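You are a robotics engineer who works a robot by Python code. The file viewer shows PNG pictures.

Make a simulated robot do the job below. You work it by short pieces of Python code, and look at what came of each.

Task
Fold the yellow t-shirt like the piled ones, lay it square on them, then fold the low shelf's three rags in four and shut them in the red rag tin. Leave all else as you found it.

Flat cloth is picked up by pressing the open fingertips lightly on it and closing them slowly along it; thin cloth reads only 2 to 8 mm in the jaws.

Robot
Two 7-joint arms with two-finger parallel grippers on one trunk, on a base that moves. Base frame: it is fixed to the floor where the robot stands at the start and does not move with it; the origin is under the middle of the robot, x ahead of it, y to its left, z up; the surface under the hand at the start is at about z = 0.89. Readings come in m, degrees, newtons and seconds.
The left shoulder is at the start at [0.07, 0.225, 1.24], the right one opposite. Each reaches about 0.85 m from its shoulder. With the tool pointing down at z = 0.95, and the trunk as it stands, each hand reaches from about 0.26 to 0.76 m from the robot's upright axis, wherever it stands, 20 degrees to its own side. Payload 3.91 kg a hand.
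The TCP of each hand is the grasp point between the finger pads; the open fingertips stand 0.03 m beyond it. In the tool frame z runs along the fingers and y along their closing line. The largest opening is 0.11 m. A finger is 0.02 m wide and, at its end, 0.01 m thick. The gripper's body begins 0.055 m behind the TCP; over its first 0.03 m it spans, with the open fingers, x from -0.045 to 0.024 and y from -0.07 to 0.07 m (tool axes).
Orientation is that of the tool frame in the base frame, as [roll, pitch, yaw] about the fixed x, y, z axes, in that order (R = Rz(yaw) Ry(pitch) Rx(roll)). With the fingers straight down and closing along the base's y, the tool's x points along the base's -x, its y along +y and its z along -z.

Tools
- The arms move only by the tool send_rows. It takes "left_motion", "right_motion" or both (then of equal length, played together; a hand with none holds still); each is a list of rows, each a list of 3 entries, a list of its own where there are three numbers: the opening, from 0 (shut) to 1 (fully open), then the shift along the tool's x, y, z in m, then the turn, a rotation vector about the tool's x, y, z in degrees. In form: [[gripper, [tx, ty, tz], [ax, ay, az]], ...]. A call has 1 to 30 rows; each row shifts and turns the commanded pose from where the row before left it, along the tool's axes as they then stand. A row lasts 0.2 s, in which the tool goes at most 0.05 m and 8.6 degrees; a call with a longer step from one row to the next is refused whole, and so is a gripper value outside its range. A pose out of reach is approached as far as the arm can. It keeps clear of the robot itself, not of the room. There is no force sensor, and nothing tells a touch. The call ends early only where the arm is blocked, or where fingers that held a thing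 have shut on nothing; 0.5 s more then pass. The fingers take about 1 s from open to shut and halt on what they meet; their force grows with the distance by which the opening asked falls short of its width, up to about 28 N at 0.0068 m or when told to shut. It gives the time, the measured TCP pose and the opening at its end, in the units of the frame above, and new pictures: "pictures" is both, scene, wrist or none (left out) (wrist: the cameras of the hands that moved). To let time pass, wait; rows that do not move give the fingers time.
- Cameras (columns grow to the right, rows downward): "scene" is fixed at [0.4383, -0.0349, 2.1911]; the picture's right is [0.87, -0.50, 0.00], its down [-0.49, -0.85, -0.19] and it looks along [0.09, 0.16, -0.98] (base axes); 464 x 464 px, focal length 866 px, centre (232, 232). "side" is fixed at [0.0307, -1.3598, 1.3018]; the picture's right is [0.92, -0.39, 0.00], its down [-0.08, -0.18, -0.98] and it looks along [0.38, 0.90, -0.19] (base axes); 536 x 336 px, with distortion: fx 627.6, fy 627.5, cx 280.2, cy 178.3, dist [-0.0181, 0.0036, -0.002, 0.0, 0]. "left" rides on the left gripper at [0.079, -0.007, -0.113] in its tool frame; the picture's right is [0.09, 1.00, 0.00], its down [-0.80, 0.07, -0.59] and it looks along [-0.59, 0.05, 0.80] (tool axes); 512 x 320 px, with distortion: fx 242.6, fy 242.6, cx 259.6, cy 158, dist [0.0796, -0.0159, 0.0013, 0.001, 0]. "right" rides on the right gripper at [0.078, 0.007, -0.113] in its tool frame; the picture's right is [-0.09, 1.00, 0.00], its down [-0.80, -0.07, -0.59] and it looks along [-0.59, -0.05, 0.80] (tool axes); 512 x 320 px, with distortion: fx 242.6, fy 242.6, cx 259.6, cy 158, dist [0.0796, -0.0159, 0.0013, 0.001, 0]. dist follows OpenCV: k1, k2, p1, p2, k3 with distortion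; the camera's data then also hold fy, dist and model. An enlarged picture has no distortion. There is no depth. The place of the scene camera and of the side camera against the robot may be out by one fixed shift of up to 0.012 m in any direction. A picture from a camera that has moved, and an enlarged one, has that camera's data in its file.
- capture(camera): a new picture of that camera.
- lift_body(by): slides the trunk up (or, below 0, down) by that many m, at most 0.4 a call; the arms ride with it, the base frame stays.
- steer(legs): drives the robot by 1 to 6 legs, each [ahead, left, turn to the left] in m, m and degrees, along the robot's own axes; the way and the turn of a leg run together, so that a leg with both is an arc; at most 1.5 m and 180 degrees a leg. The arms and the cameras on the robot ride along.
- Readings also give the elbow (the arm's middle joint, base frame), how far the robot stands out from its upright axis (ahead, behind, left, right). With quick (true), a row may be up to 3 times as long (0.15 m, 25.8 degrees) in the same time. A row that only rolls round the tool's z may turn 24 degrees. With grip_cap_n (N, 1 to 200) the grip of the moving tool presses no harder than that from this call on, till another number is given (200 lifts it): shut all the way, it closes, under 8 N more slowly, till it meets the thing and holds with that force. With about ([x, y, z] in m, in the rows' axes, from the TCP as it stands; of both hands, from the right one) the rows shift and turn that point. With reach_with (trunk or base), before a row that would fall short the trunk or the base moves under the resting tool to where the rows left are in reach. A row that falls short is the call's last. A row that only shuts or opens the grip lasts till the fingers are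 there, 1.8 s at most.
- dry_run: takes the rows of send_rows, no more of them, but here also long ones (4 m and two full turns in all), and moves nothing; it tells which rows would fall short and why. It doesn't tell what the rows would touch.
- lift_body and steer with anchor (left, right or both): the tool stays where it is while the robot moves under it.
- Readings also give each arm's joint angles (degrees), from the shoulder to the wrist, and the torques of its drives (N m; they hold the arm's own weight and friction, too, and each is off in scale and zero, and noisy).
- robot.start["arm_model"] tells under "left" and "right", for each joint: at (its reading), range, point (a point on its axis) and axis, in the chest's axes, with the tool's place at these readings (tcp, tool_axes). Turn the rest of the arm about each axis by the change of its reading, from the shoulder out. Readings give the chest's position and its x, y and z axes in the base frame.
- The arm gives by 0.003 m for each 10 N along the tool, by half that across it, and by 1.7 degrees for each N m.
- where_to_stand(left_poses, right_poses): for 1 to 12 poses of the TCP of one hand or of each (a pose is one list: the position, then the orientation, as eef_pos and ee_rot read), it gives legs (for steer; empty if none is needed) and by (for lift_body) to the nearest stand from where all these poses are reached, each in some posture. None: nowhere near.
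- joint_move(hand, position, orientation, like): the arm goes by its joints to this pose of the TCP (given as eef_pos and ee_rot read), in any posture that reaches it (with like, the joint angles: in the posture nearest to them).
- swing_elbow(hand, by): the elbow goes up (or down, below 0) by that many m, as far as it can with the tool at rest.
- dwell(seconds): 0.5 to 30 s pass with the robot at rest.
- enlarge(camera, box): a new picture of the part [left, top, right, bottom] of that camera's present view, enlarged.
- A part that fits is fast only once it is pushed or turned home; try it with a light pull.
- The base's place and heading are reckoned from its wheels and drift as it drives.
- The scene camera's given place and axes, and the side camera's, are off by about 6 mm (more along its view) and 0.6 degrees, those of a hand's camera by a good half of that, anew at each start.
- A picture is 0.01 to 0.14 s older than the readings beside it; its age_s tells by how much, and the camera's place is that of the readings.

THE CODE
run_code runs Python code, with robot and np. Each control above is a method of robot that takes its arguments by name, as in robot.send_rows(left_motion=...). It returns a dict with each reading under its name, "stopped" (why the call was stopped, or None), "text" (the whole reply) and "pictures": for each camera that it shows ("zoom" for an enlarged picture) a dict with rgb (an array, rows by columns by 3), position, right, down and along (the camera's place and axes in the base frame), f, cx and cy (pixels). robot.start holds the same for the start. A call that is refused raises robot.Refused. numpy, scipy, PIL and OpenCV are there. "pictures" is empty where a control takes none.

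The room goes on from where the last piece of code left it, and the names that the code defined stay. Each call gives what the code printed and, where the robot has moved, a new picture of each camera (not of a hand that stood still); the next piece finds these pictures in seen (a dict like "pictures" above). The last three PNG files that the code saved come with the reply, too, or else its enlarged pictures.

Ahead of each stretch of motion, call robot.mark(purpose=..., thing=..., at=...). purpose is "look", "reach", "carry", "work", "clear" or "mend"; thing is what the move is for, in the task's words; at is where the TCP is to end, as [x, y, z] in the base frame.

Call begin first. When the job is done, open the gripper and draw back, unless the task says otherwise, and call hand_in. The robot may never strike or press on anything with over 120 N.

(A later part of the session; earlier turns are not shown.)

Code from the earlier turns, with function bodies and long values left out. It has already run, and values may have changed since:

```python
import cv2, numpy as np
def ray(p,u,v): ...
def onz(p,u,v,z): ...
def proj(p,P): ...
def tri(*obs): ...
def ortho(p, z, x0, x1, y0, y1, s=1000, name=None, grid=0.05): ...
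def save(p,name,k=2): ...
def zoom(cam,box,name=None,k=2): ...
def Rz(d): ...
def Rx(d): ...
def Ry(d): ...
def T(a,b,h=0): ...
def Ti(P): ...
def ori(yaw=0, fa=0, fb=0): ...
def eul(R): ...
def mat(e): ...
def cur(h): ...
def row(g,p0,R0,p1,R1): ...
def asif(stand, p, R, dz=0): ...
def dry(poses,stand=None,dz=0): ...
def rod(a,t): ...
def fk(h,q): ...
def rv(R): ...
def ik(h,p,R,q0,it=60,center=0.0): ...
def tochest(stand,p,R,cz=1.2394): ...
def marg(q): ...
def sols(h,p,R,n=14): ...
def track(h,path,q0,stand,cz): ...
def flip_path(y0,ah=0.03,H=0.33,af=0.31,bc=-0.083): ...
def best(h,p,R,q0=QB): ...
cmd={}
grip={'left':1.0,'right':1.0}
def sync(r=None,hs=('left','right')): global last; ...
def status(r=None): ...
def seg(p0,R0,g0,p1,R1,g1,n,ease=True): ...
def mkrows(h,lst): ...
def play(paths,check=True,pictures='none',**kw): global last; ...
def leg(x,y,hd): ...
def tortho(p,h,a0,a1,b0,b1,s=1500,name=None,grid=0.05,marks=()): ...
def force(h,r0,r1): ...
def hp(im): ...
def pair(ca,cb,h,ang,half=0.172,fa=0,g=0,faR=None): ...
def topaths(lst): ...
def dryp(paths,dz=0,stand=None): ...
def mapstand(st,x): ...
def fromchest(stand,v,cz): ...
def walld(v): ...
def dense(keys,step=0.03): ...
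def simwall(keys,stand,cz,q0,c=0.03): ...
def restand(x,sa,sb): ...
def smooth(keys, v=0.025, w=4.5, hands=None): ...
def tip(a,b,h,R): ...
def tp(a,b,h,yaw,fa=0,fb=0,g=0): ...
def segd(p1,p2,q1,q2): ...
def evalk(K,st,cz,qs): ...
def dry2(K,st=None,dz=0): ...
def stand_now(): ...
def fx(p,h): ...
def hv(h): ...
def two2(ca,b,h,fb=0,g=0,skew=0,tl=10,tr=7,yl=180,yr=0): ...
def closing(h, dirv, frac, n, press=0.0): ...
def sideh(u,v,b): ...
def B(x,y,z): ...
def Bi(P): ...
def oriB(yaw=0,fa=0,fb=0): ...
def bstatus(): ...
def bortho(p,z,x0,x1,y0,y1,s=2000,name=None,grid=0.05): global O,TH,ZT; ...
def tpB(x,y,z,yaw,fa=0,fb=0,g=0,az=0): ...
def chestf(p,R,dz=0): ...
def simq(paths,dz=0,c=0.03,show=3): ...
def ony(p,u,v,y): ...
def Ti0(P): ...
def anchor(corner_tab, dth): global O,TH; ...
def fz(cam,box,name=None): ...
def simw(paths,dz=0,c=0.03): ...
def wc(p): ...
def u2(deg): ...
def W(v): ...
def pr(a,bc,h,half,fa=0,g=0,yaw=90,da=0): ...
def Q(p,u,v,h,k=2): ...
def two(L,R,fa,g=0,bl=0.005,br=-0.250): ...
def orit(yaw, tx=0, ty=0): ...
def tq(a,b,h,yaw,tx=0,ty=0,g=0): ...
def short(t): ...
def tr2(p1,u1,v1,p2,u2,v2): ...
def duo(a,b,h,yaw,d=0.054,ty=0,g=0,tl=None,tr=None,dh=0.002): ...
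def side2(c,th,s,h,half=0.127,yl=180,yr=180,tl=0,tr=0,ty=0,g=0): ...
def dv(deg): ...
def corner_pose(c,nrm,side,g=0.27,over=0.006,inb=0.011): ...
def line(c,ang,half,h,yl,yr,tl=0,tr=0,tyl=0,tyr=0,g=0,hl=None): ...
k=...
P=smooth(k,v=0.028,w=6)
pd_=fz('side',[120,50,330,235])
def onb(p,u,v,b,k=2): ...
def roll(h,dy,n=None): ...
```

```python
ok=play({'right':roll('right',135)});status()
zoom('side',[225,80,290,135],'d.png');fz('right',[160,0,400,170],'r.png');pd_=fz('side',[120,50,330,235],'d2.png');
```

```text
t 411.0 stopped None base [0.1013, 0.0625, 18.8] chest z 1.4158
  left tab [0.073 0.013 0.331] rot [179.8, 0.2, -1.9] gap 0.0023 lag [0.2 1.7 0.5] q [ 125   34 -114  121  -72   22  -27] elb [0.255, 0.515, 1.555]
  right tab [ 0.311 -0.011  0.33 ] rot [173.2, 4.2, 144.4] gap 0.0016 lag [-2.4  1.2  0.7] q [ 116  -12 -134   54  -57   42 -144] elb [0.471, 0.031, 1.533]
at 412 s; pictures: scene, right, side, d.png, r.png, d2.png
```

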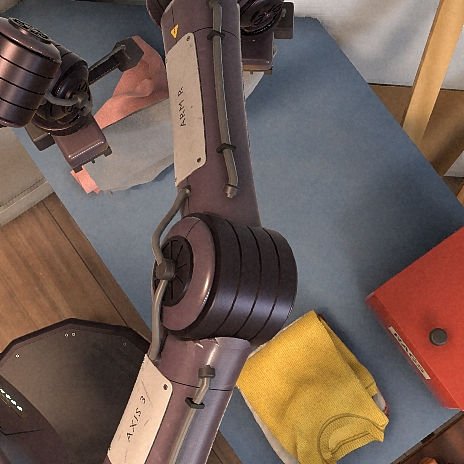

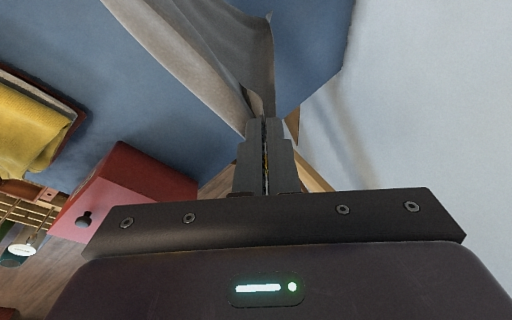

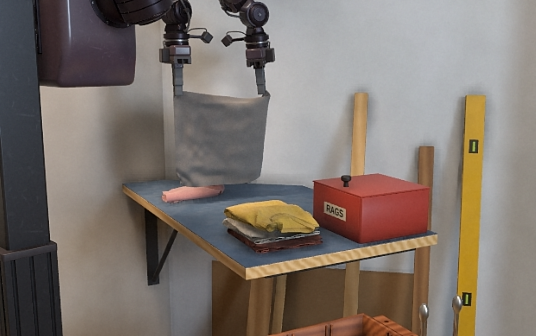

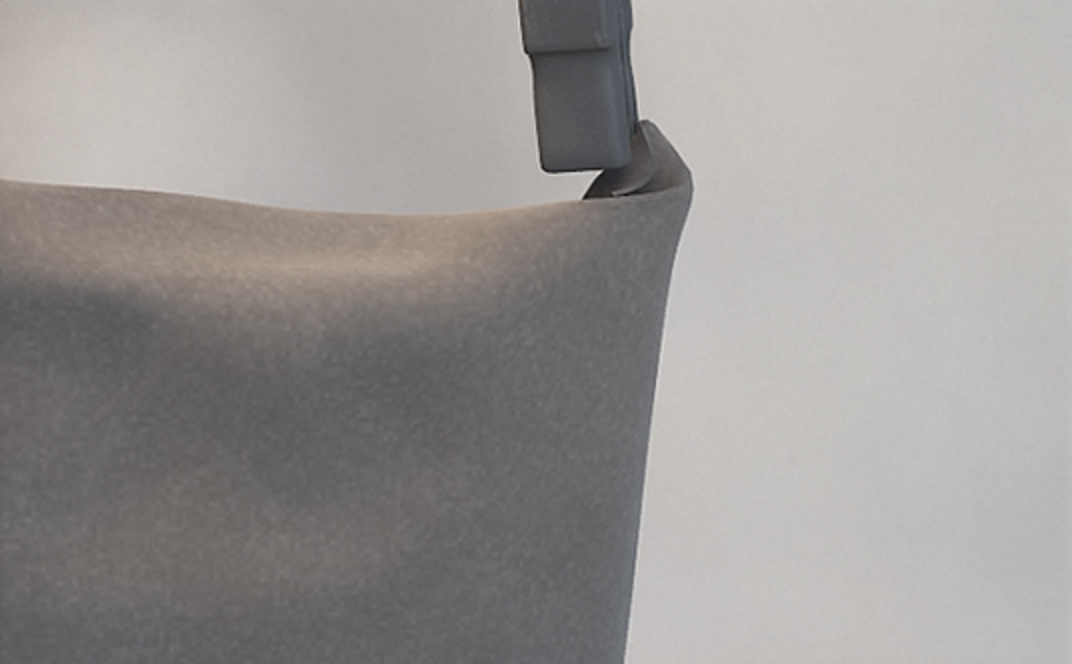

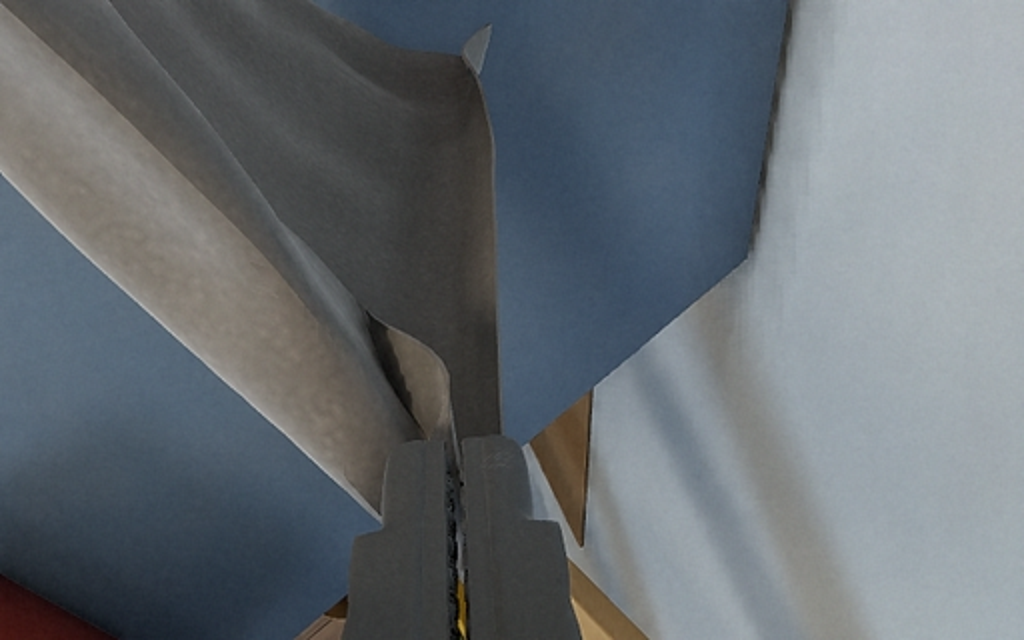

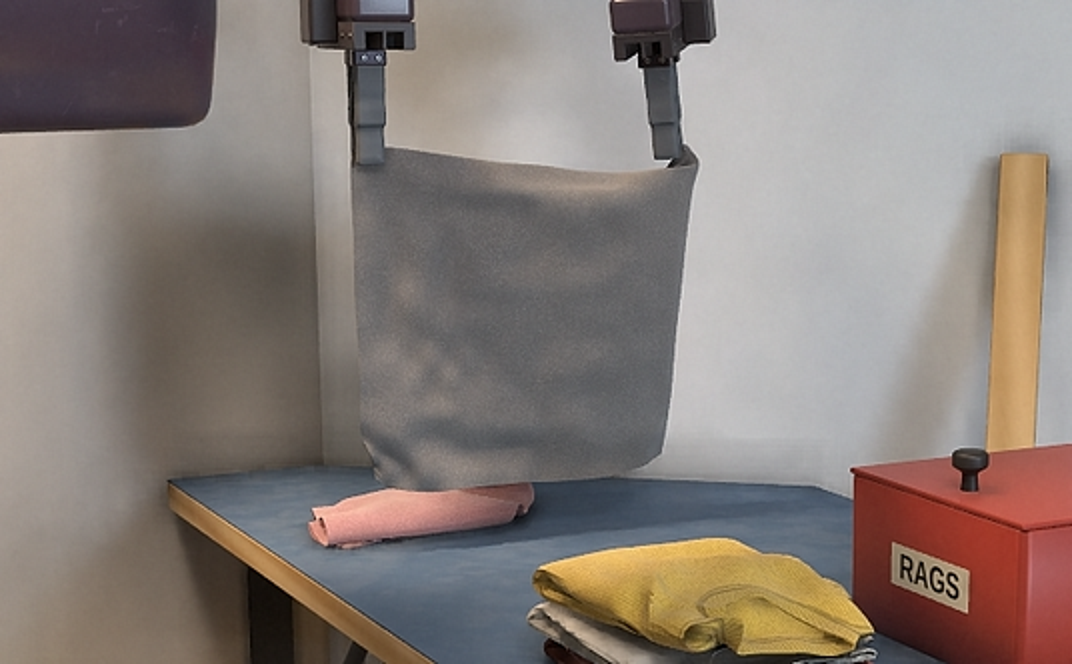

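```python
def tw(a,b,h,yaw,fa=0,fb=0,g=0):return tp(a,b,h,yaw,fa,fb,g)
def lay(cb,h,yr,half=0.13,ca=0.2,th=-4,fb=0,g=0,far=8,dhr=0,db=0):
    u=np.array([np.cos(np.radians(th)),np.sin(np.radians(th))]);L=np.array([ca,cb])-half*u;R=np.array([ca,cb])+half*u
    return {'left':tp(L[0],L[1],h,180+th,0,fb,g),'right':tp(R[0],R[1]+db,h+dhr,yr,far,fb,g)}
robot.mark(purpose='work',thing='grey rag (first fold)',at=list(T(0.33,-0.25,0.1)))
k=[lay(-0.004,0.258,305,0.127,0.198),lay(-0.045,0.236,290),lay(-0.11,0.19,278),lay(-0.18,0.13,272),lay(-0.238,0.075,270)]
P=smooth(k,v=0.024,w=6);simw(P)
ok=play(P);status()
ps=fz('scene',[100,80,380,360],'s.png');zoom('side',[150,110,330,240],'d.png');
tortho(ps,0.002,0.0,0.40,-0.34,0.10,1800,'o.png');
```

```text
left err 0.000 marg 8 elbow-wall 0.147 wrist-wall 0.327 cam-wall 0.271 [  90.  -15. -121.   87.  -59.    2.   -7.]
right err 0.000 marg 6 elbow-wall 0.504 wrist-wall 0.189 cam-wall 0.168 [  91.   26. -126.   74.  -53.    3. -113.]
t 416.7 stopped None base [0.1013, 0.0625, 18.8] chest z 1.4152
  left tab [ 0.07  -0.23   0.106] rot [179.7, 0.2, -1.1] gap 0.0023 lag [-0.1 -1.   0.9] q [  90  -14 -120   88  -60    1   -8] elb [0.3999, 0.307, 1.403]
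  right tab [ 0.325 -0.246  0.105] rot [172.2, 0.1, 93.6] gap 0.0016 lag [-0.5  1.1  0.8] q [  92   26 -126   75  -53    2 -112] elb [0.544, -0.149, 1.413]
at 417 s; pictures: scene, right, left, side, s.png, d.png, o.png
```

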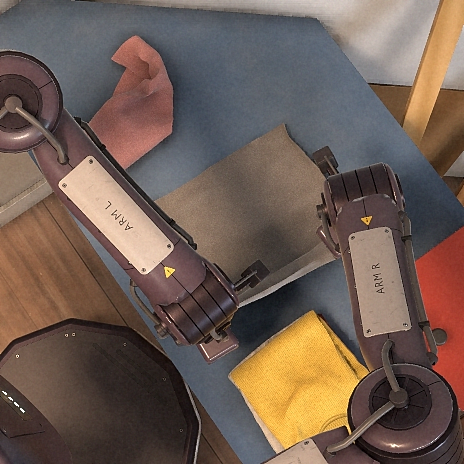

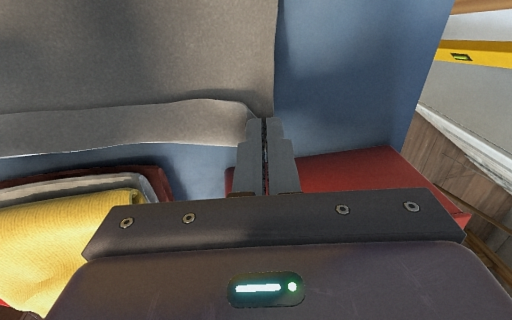

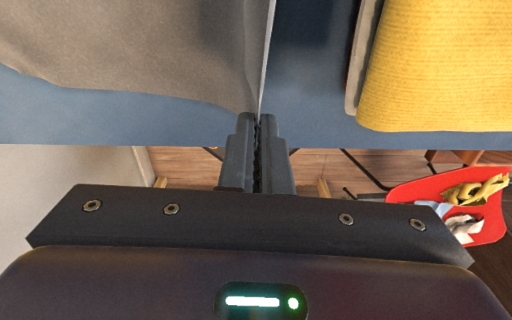

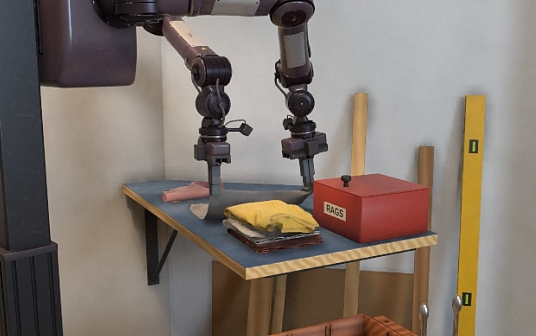

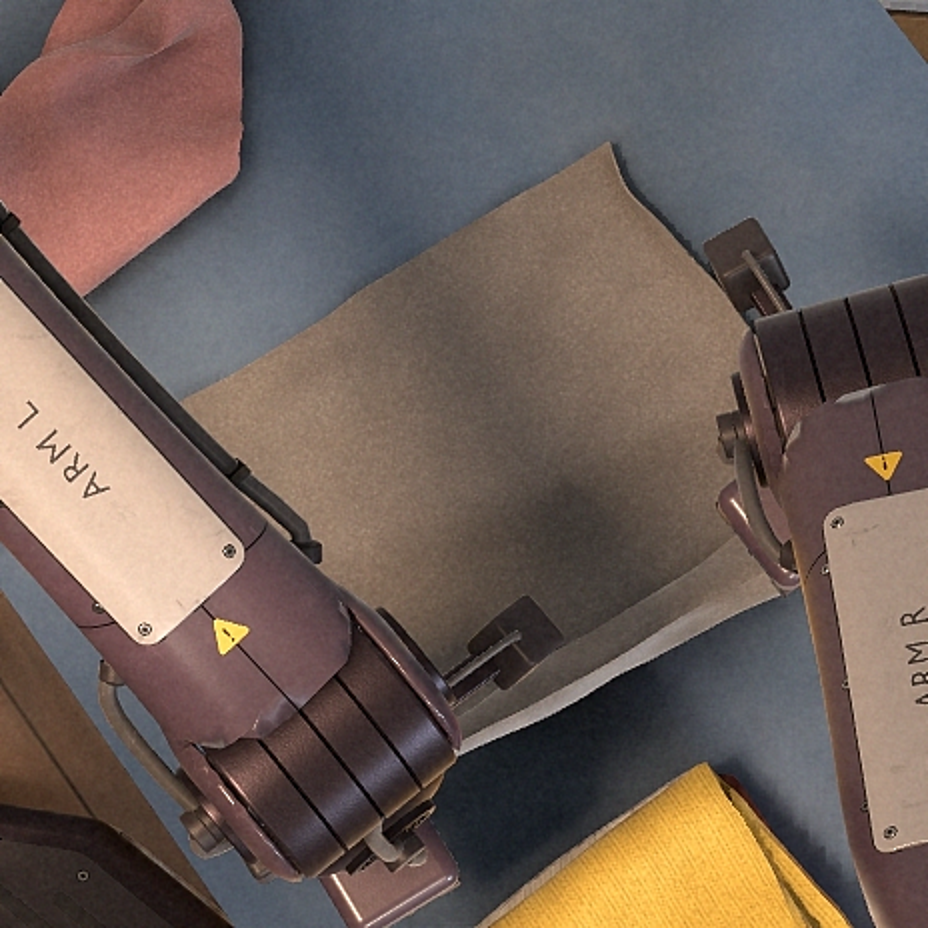

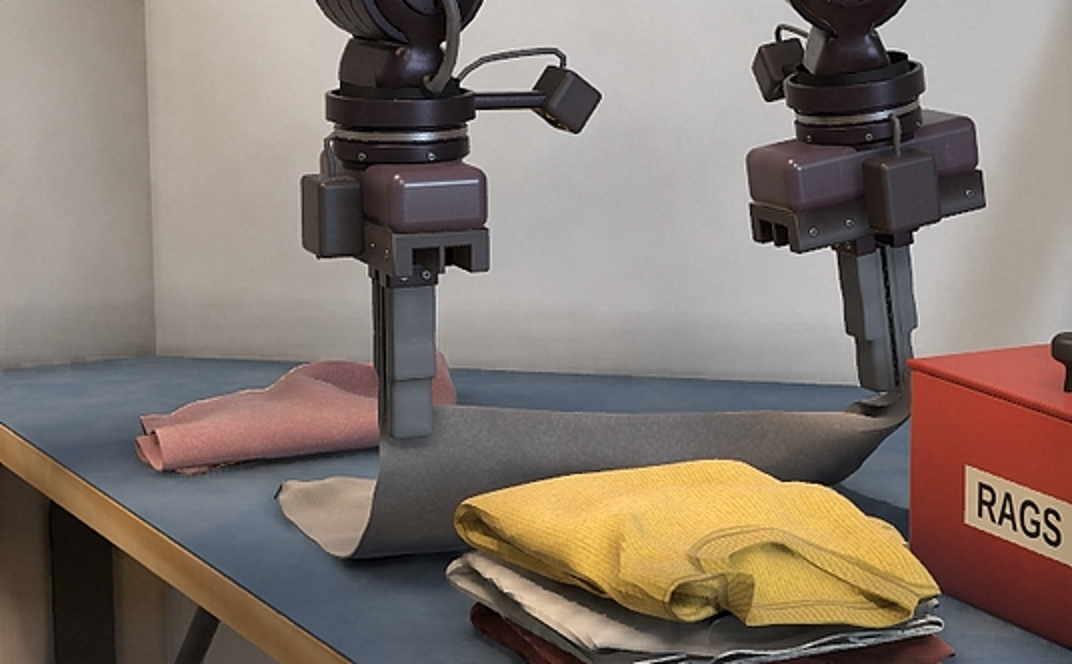

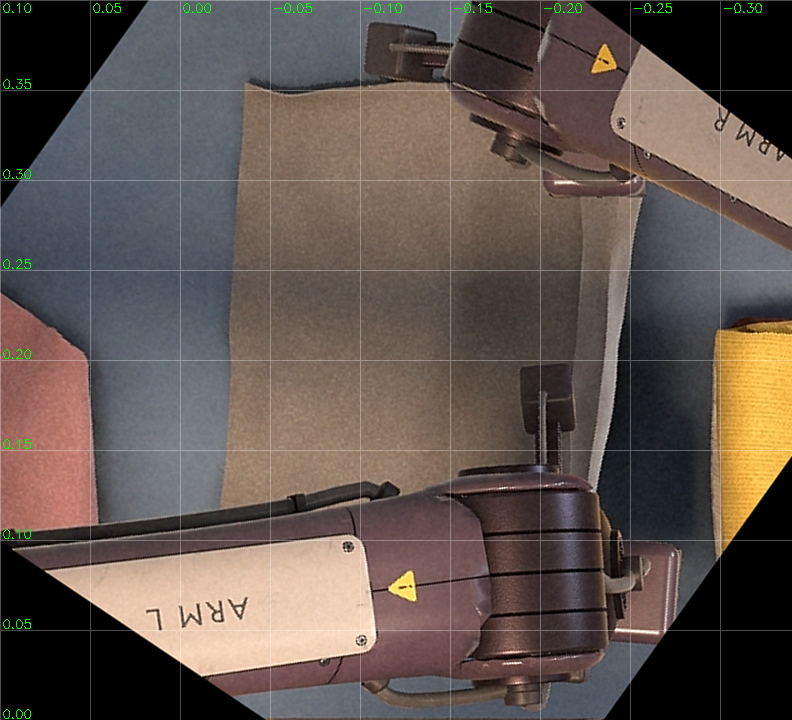

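```python
robot.mark(purpose='work',thing='grey rag (first fold)',at=list(T(0.335,-0.058,0.04)))
def f1(bl,hl,br,hr,fb,g=0,al=0.073,ar=0.335,yr=270):return {'left':tp(al,bl,hl,177,0,fb,g),'right':tp(ar,br,hr,yr,9,fb,g)}
k=[f1(-0.198,0.084,-0.208,0.092,5,ar=0.332),f1(-0.153,0.082,-0.158,0.097,10,ar=0.333),f1(-0.112,0.067,-0.108,0.08,14),f1(-0.082,0.043,-0.074,0.05,14),f1(-0.071,0.02,-0.06,0.024,8)]
P=smooth(k,v=0.02,w=5);simw(P)
ok=play(P);status()
save(hv('left'),'l.png',2);save(hv('right'),'r.png',2);zoom('side',[150,130,330,240],'d.png');
```

```text
left err 0.000 marg 9 elbow-wall 0.276 wrist-wall 0.398 cam-wall 0.347 [  86.    3. -129.   93.  -59.   -8.  -18.]
right err 0.000 marg 17 elbow-wall 0.528 wrist-wall 0.228 cam-wall 0.172 [  75.   -5. -121.   33.  -50.   10. -116.]
t 420.0 stopped None base [0.1013, 0.0625, 18.8] chest z 1.4157
  left tab [ 0.072 -0.075  0.051] rot [-172.2, 0.4, 0.0] gap 0.0023 lag [-0.5 -0.1  1.1] q [  85    4 -126   93  -61  -10  -19] elb [0.38, 0.399, 1.376]
  right tab [ 0.329 -0.063  0.053] rot [170.7, -8.0, 94.8] gap 0.0016 lag [-1.2  1.5  0.2] q [  77   -4 -124   38  -47   11 -112] elb [0.505, 0.0, 1.339]
at 420 s; pictures: scene, right, left, side, l.png, r.png, d.png
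```

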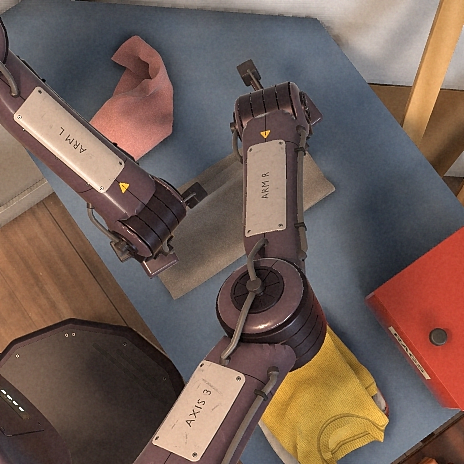

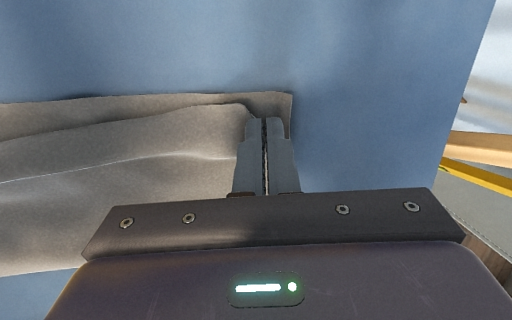

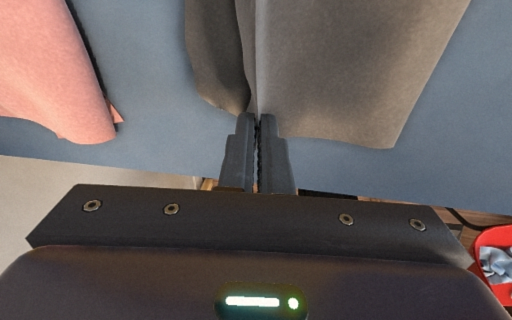

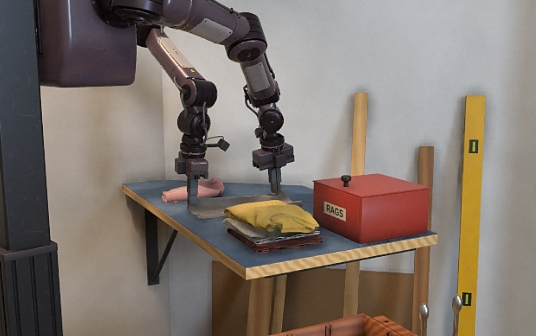

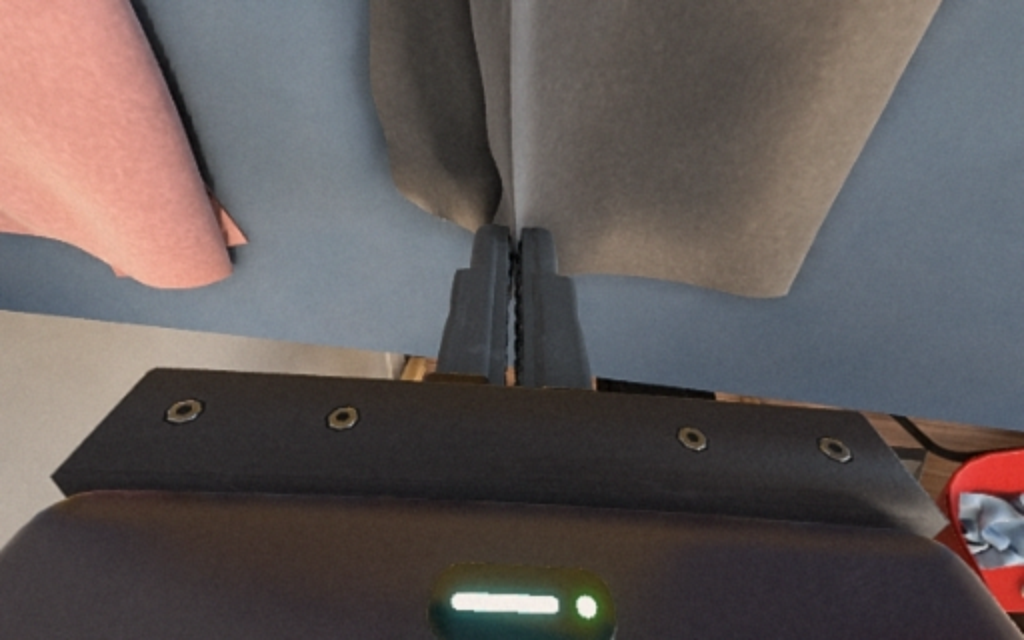

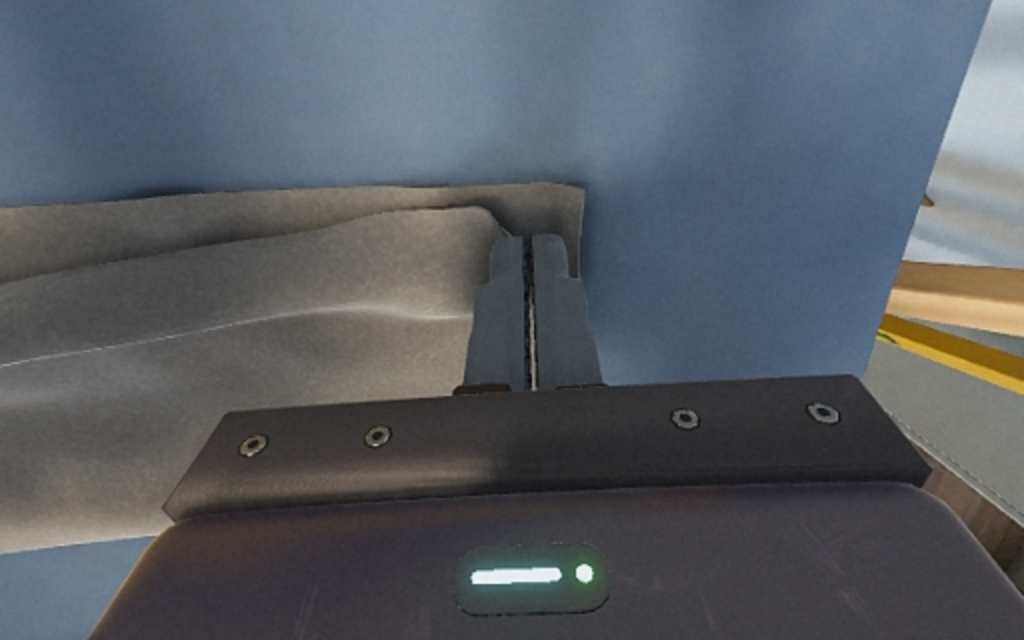

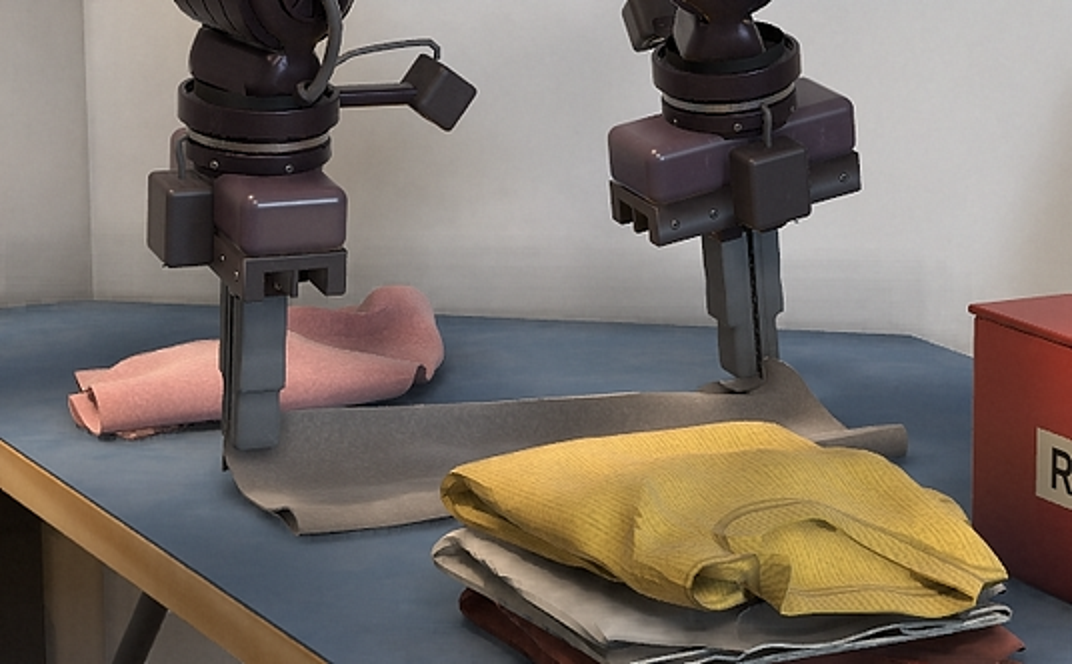

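```python
pl1=fz('left',[170,20,330,150],'l.png');pr1=fz('right',[150,70,310,190],'r.png');zoom('side',[175,190,225,225],'d.png');
pL=hv('left');pR=hv('right')
print('L bottom edge',Q(pL,372,60,0.002),Q(pL,397,188,0.002),Q(pL,480,228,0.002),'fold',Q(pL,788,295,0.005),Q(pL,940,0,0.005))
print('R bottom',Q(pR,584,188,0.002),Q(pR,300,190,0.002),'top edge',Q(pR,480,207,0.012),Q(pR,300,232,0.01),Q(pR,0,285,0.01),'fold',Q(pR,130,538,0.006))
```

```text
L bottom edge [ 0.122 -0.023  0.002] [ 0.082 -0.026  0.002] [ 0.069 -0.056  0.002] fold [ 0.055 -0.167  0.005] [ 0.141 -0.17   0.005]
R bottom [ 0.359 -0.041  0.002] [ 0.264 -0.031  0.002] top edge [ 0.321 -0.04   0.012] [ 0.263 -0.043  0.01 ] [ 0.176 -0.049  0.01 ] fold [ 0.162 -0.164  0.006]
at 420 s; pictures: l.png, r.png, d.png
```

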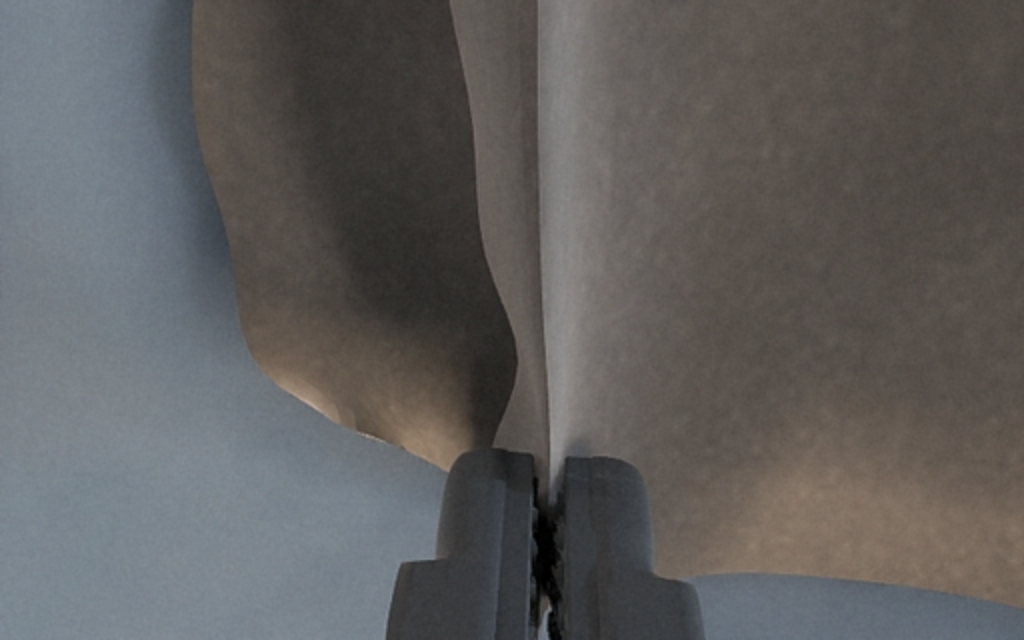

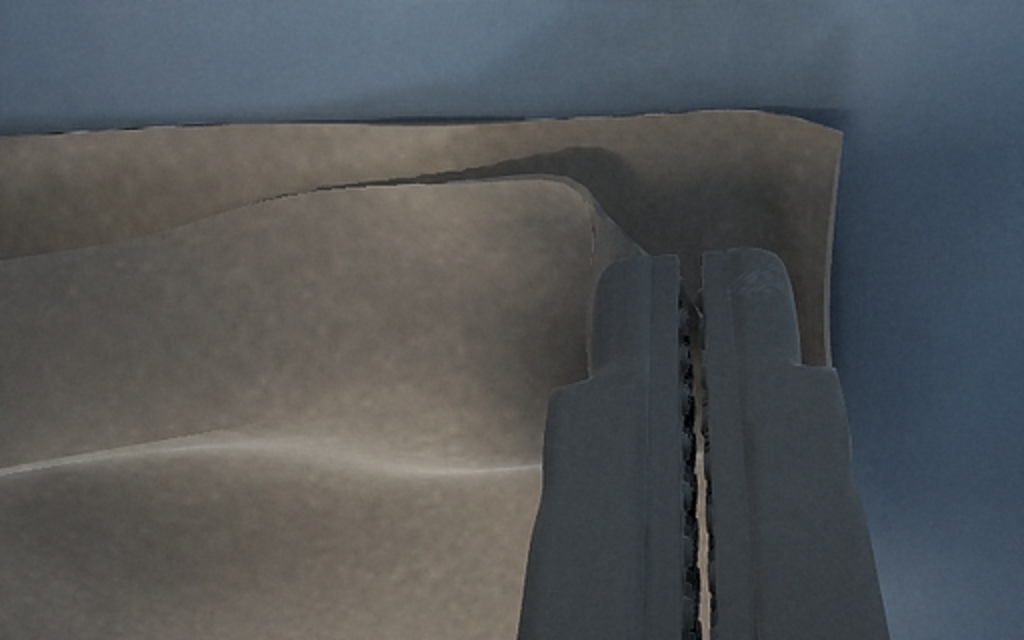

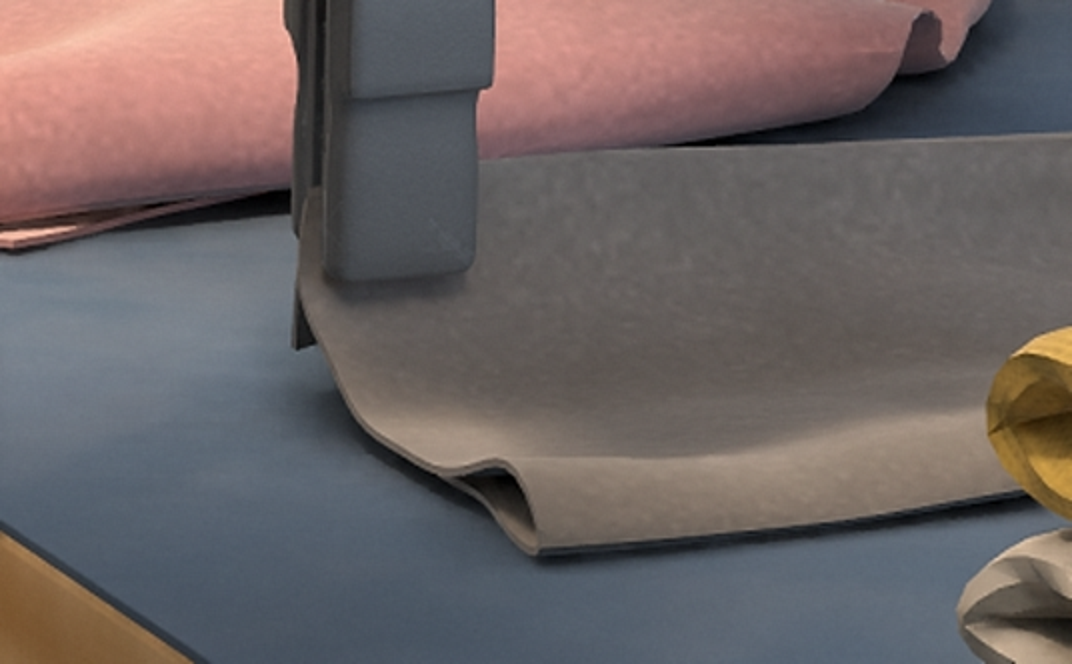

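```python
k=[{'left':tp(0.073,-0.066,0.016,177,0,14),'right':tp(0.338,-0.055,0.017,270,9,6)},
   {'left':tp(0.073,-0.071,0.008,177,0,7),'right':tp(0.340,-0.053,0.010,270,8,3)},
   {'left':tp(0.073,-0.070,0.0028,177,0,0),'right':tp(0.340,-0.053,0.006,270,7,0)}]
ok=play(smooth(k,v=0.008,w=5));status()
pl1=fz('left',[170,20,330,150],'l0.png')
def opening(h,dirv,g1,n,frac=1.0,dz=0):
    p,R=cmd[h];y=R[:,1].copy();y[2]=0;y/=np.linalg.norm(y);y*=np.sign(y@dirv)
    return [(p+y*frac*g*0.055+np.array([0,0,dz*g/g1]),R,g) for g in np.linspace(0.03,g1,n+1)[1:]]
ok=ok and play({'left':opening('left',dv(90),0.36,7),'right':opening('right',dv(0),0.27,7)});status()
pl1=fz('left',[170,20,330,150],'l.png');pr1=fz('right',[170,70,330,190],'r.png')
```

```text
DRY: right hand would fall short: row 4 (row 4: joint 3 at its end (1 is at the shoulder); short by 0.004 m and 2.0 degrees; another posture of the arm reaches the last pose; with reach_with the robot looks for a place from which the rows are in reach)
t 420.0 stopped None base [0.1013, 0.0625, 18.8] chest z 1.4157
  left tab [ 0.072 -0.075  0.051] rot [-172.2, 0.4, 0.0] gap 0.0023 lag [-0.5 -0.1  1.1] q [  85    4 -126   93  -61  -10  -19] elb [0.38, 0.399, 1.376]
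  right tab [ 0.329 -0.063  0.053] rot [170.7, -8.0, 94.8] gap 0.0016 lag [-1.2  1.5  0.2] q [  77   -4 -124   38  -47   11 -112] elb [0.505, 0.0, 1.339]
t 420.0 stopped None base [0.1013, 0.0625, 18.8] chest z 1.4157
  left tab [ 0.072 -0.075  0.051] rot [-172.2, 0.4, 0.0] gap 0.0023 lag [-0.5 -0.1  1.1] q [  85    4 -126   93  -61  -10  -19] elb [0.38, 0.399, 1.376]
  right tab [ 0.329 -0.063  0.053] rot [170.7, -8.0, 94.8] gap 0.0016 lag [-1.2  1.5  0.2] q [  77   -4 -124   38  -47   11 -112] elb [0.505, 0.0, 1.339]
at 420 s; pictures: scene, side, l0.png, l.png, r.png
```

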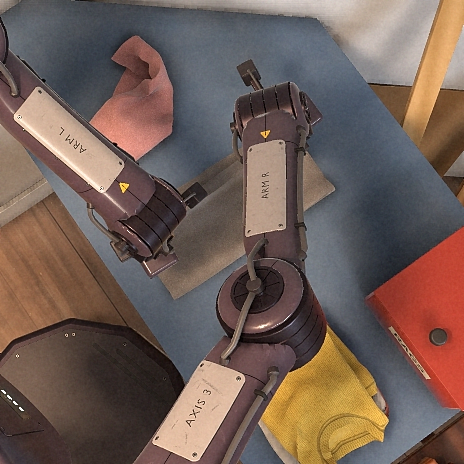

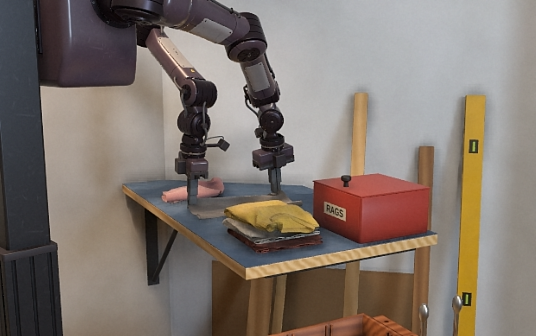

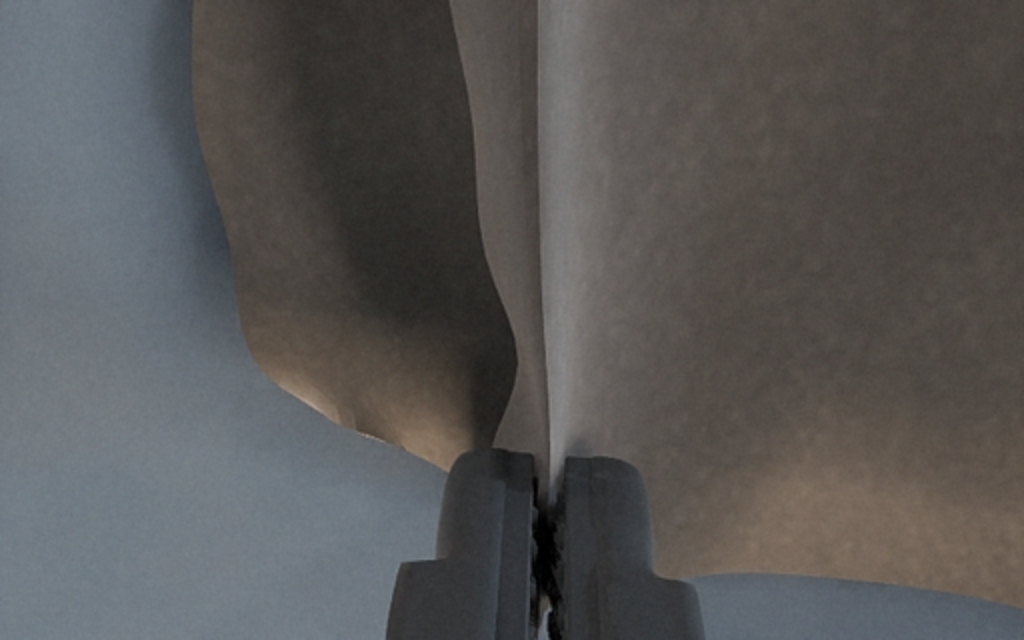

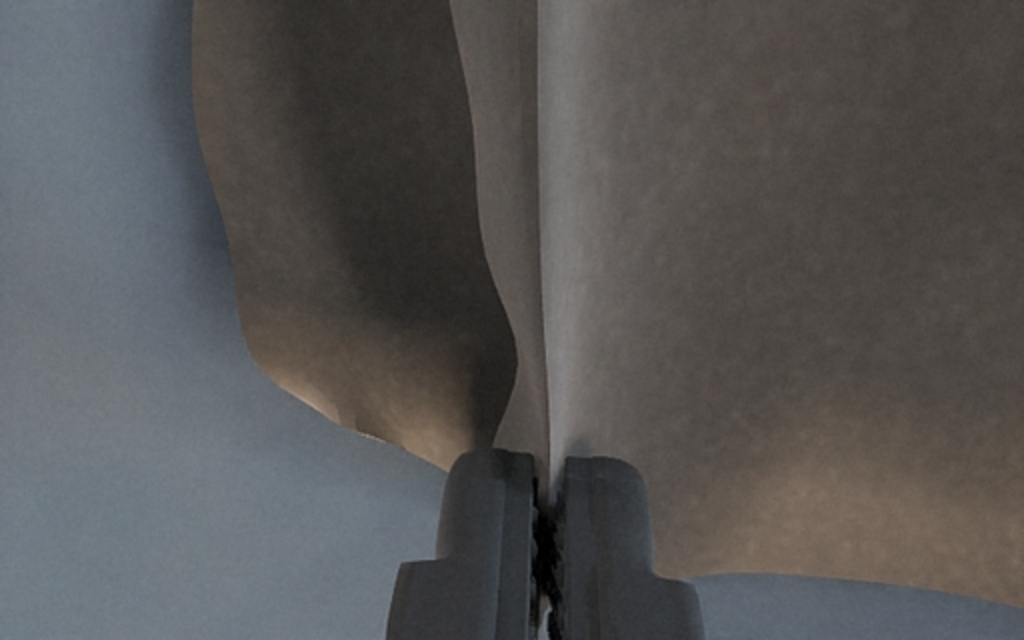

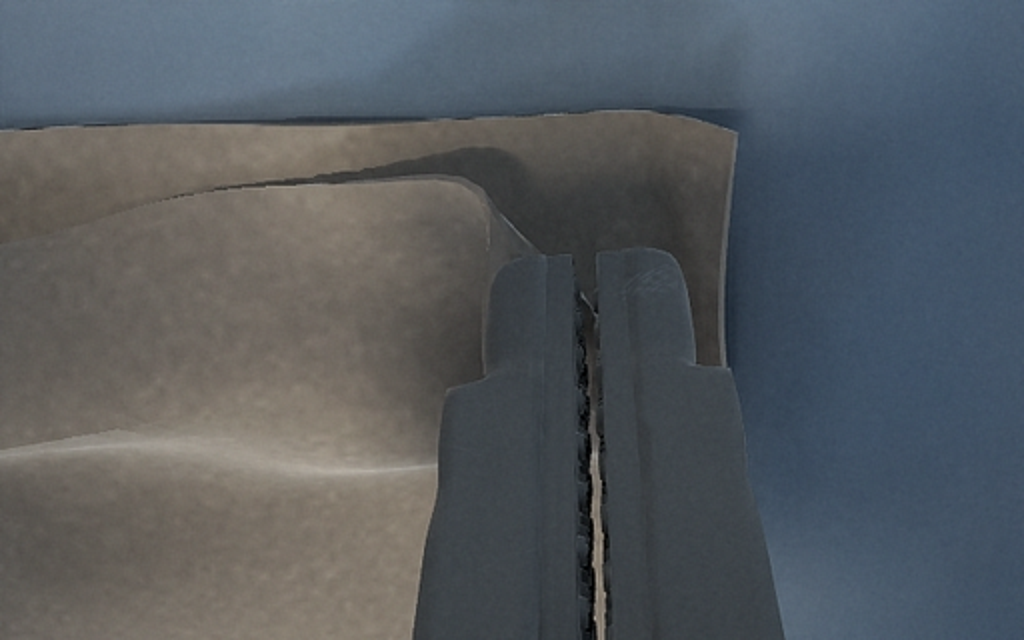

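```python
k=[{'left':tp(0.073,-0.066,0.016,177,0,14),'right':tp(0.338,-0.055,0.018,270,12,8)},
   {'left':tp(0.073,-0.071,0.008,177,0,7),'right':tp(0.340,-0.053,0.012,270,14,8)},
   {'left':tp(0.073,-0.070,0.0028,177,0,0),'right':tp(0.340,-0.053,0.009,270,15,8)}]
ok=play(smooth(k,v=0.008,w=5));status()
pl1=fz('left',[170,20,330,150],'l0.png')
ok=ok and play({'left':opening('left',dv(90),0.36,7),'right':opening('right',dv(0),0.22,7,0.8,0.002)});status()
pl1=fz('left',[170,20,330,150],'l.png');pr1=fz('right',[170,70,330,190],'r.png')
```

```text
t 422.3 stopped None base [0.1013, 0.0625, 18.8] chest z 1.4152
  left tab [ 0.073 -0.07   0.034] rot [-180.0, 0.0, 0.1] gap 0.0023 lag [0.2 0.  1.2] q [  81   12 -124   94  -54  -11  -28] elb [0.36, 0.437, 1.357]
  right tab [ 0.331 -0.056  0.038] rot [164.8, -7.7, 95.6] gap 0.0016 lag [-1.2  0.9  0.1] q [  76   -4 -125   40  -43    3 -110] elb [0.502, 0.001, 1.331]
t 424.2 stopped None base [0.1013, 0.0625, 18.8] chest z 1.4152
  left tab [ 0.074 -0.05   0.033] rot [179.8, 0.2, 0.0] gap 0.0394 lag [0.2 0.  0.5] q [  82   15 -125   94  -53  -11  -30] elb [0.353, 0.45, 1.361]
  right tab [ 0.341 -0.056  0.04 ] rot [164.9, -8.0, 95.6] gap 0.0246 lag [-1.3  1.1  0.4] q [  75   -5 -125   36  -43    6 -112] elb [0.499, 0.006, 1.328]
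at 424 s; pictures: scene, right, left, side, l0.png, l.png, r.png
```

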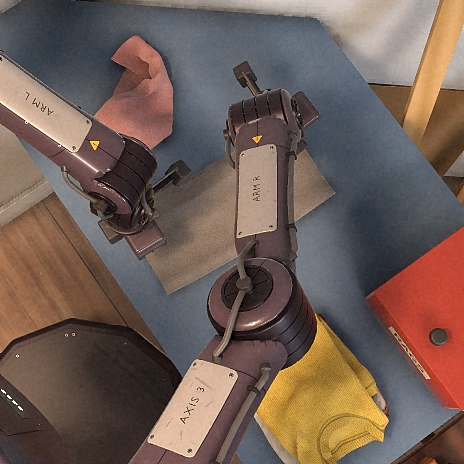

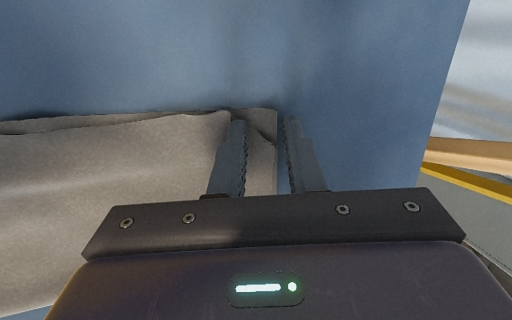

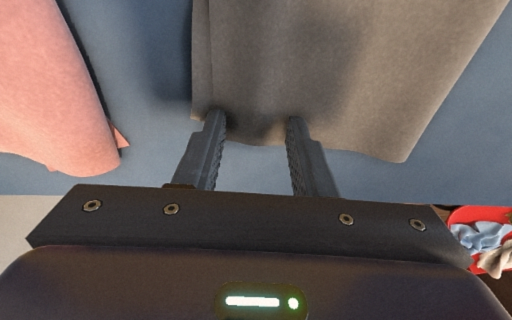

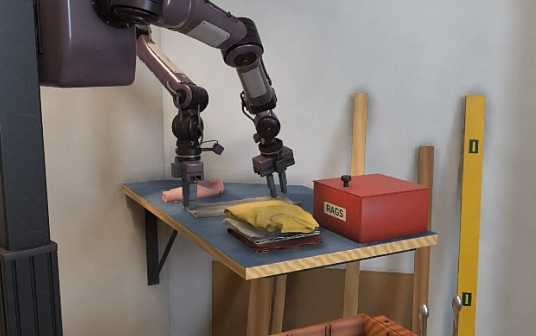

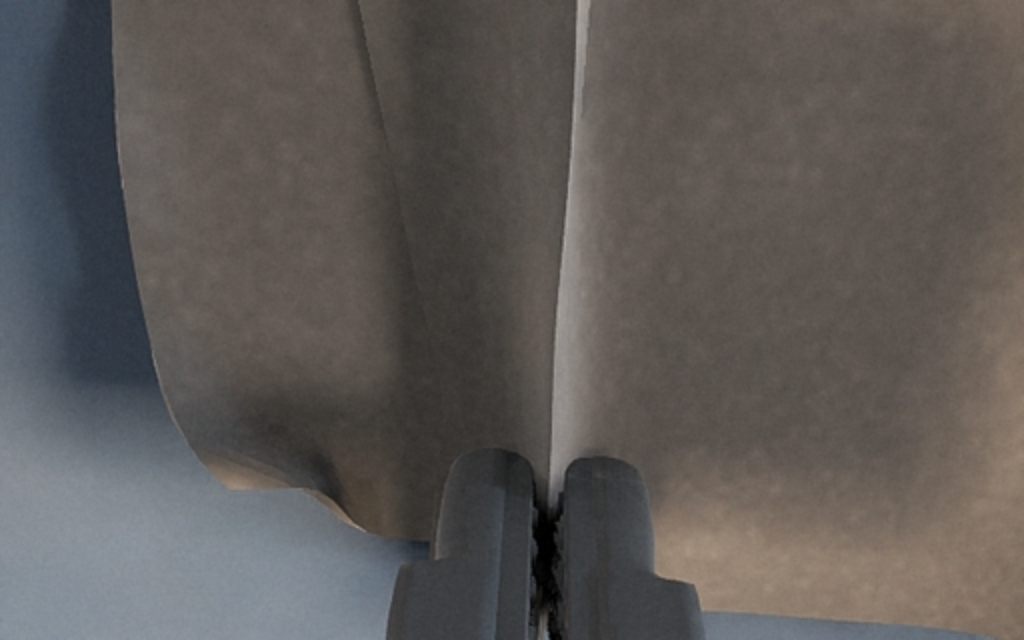

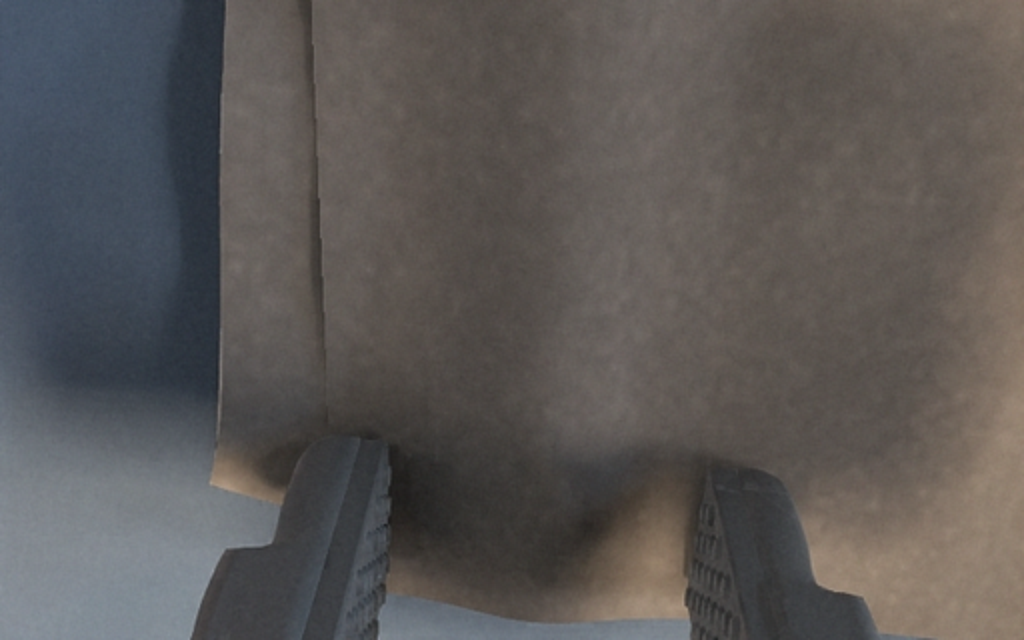

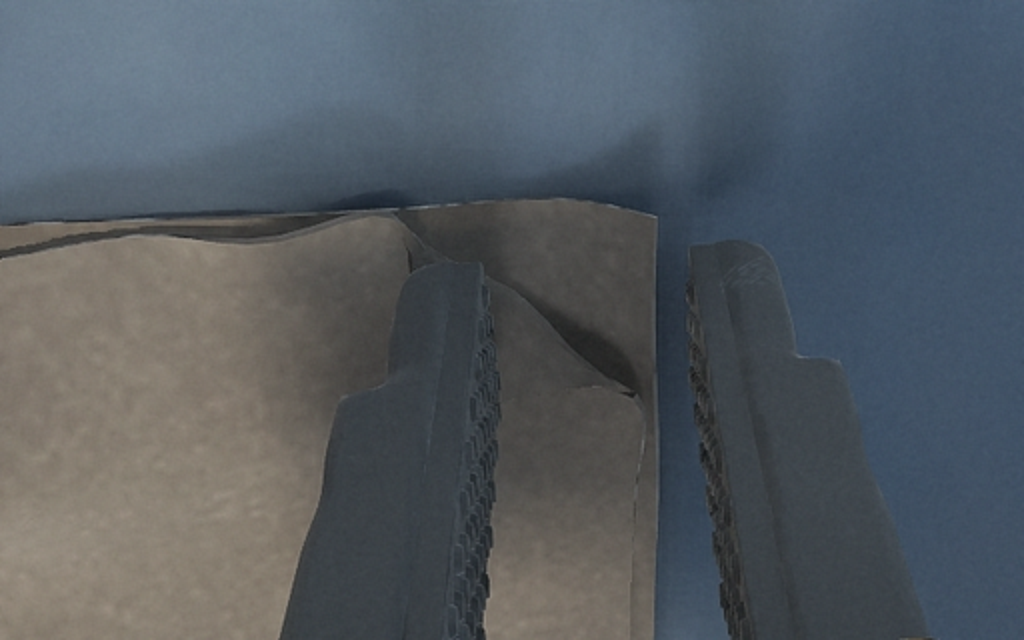

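```python
robot.mark(purpose='reach',thing='grey rag short end corners',at=list(T(0.09,-0.15,0.07)))
g=0.41
def duo2(a,bl,br,h,g=0,ty=0,yaw=267,da=0,tl=4,tr=-17,hr=None):
    return {'left':tq(a+da,bl,h,yaw,tl,ty,g),'right':tq(a-da,br,(h if hr is None else hr)+0.002,yaw,tr,ty,g)}
k=[{'left':tp(0.074,-0.048,0.035,180,0,0,0.38),'right':tp(0.345,-0.055,0.04,270,15,8,0.25)},
   {'left':tq(0.078,-0.03,0.06,215,0,0,g),'right':tp(0.28,-0.13,0.075,270,10,12,0.35)},
   {'left':tq(0.086,-0.03,0.055,255,3,0,g),'right':tp(0.15,-0.165,0.065,268,3,16,g)},
   duo2(0.09,-0.04,-0.152,0.04,g,da=0.003)]
print(short(dry2(k+[duo2(0.09,-0.04,-0.152,0.0,g,da=0.003),duo2(0.2,-0.045,-0.157,0.09),duo2(0.31,-0.05,-0.162,0.012,ty=-10),duo2(0.35,-0.05,-0.162,0.012,ty=-18)])))
print(np.round(Ti(T(0,0,0)+orit(267,0,-10)[:,2]),2))
```

```text
every row is in reach
[ 0.17 -0.01 -0.98]
at 424 s; pictures: scene, side
```

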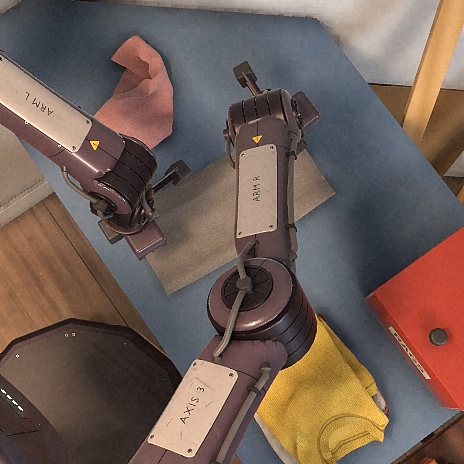

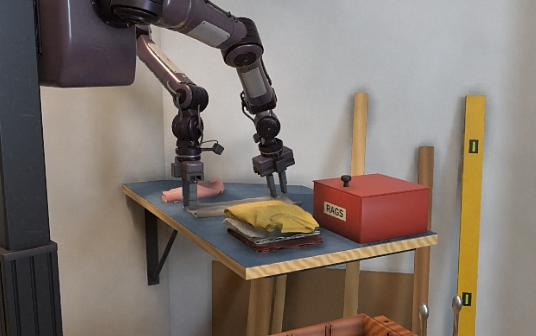

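```python
P=smooth(k,v=0.026,w=7);simw(P)
ok=play(P);status()
pl1=fz('left',[170,30,380,180],'l.png');pr1=fz('right',[170,30,380,180],'r.png')
ps=fz('scene',[120,100,360,340],'s.png')
```

```text
left err 0.000 marg 20 elbow-wall 0.168 wrist-wall 0.338 cam-wall 0.252 [  77.   25. -110.   95.  -62.  -12.   50.]
right err 0.000 marg 17 elbow-wall 0.527 wrist-wall 0.220 cam-wall 0.170 [  76.   35. -116.  109.  -43.  -21.  -96.]
t 428.8 stopped None base [0.1013, 0.0625, 18.8] chest z 1.4152
  left tab [ 0.093 -0.039  0.07 ] rot [-179.9, 3.8, 89.9] gap 0.0452 lag [ 0.3 -0.6  0.5] q [  75   25 -108   95  -64  -13   49] elb [0.318, 0.489, 1.337]
  right tab [ 0.086 -0.161  0.071] rot [179.9, -17.1, 90.7] gap 0.0445 lag [-0.1 -0.4  0.5] q [  81   33 -122  111  -39  -20  -94] elb [0.535, -0.185, 1.364]
at 429 s; pictures: scene, right, left, side, l.png, r.png, s.png
```

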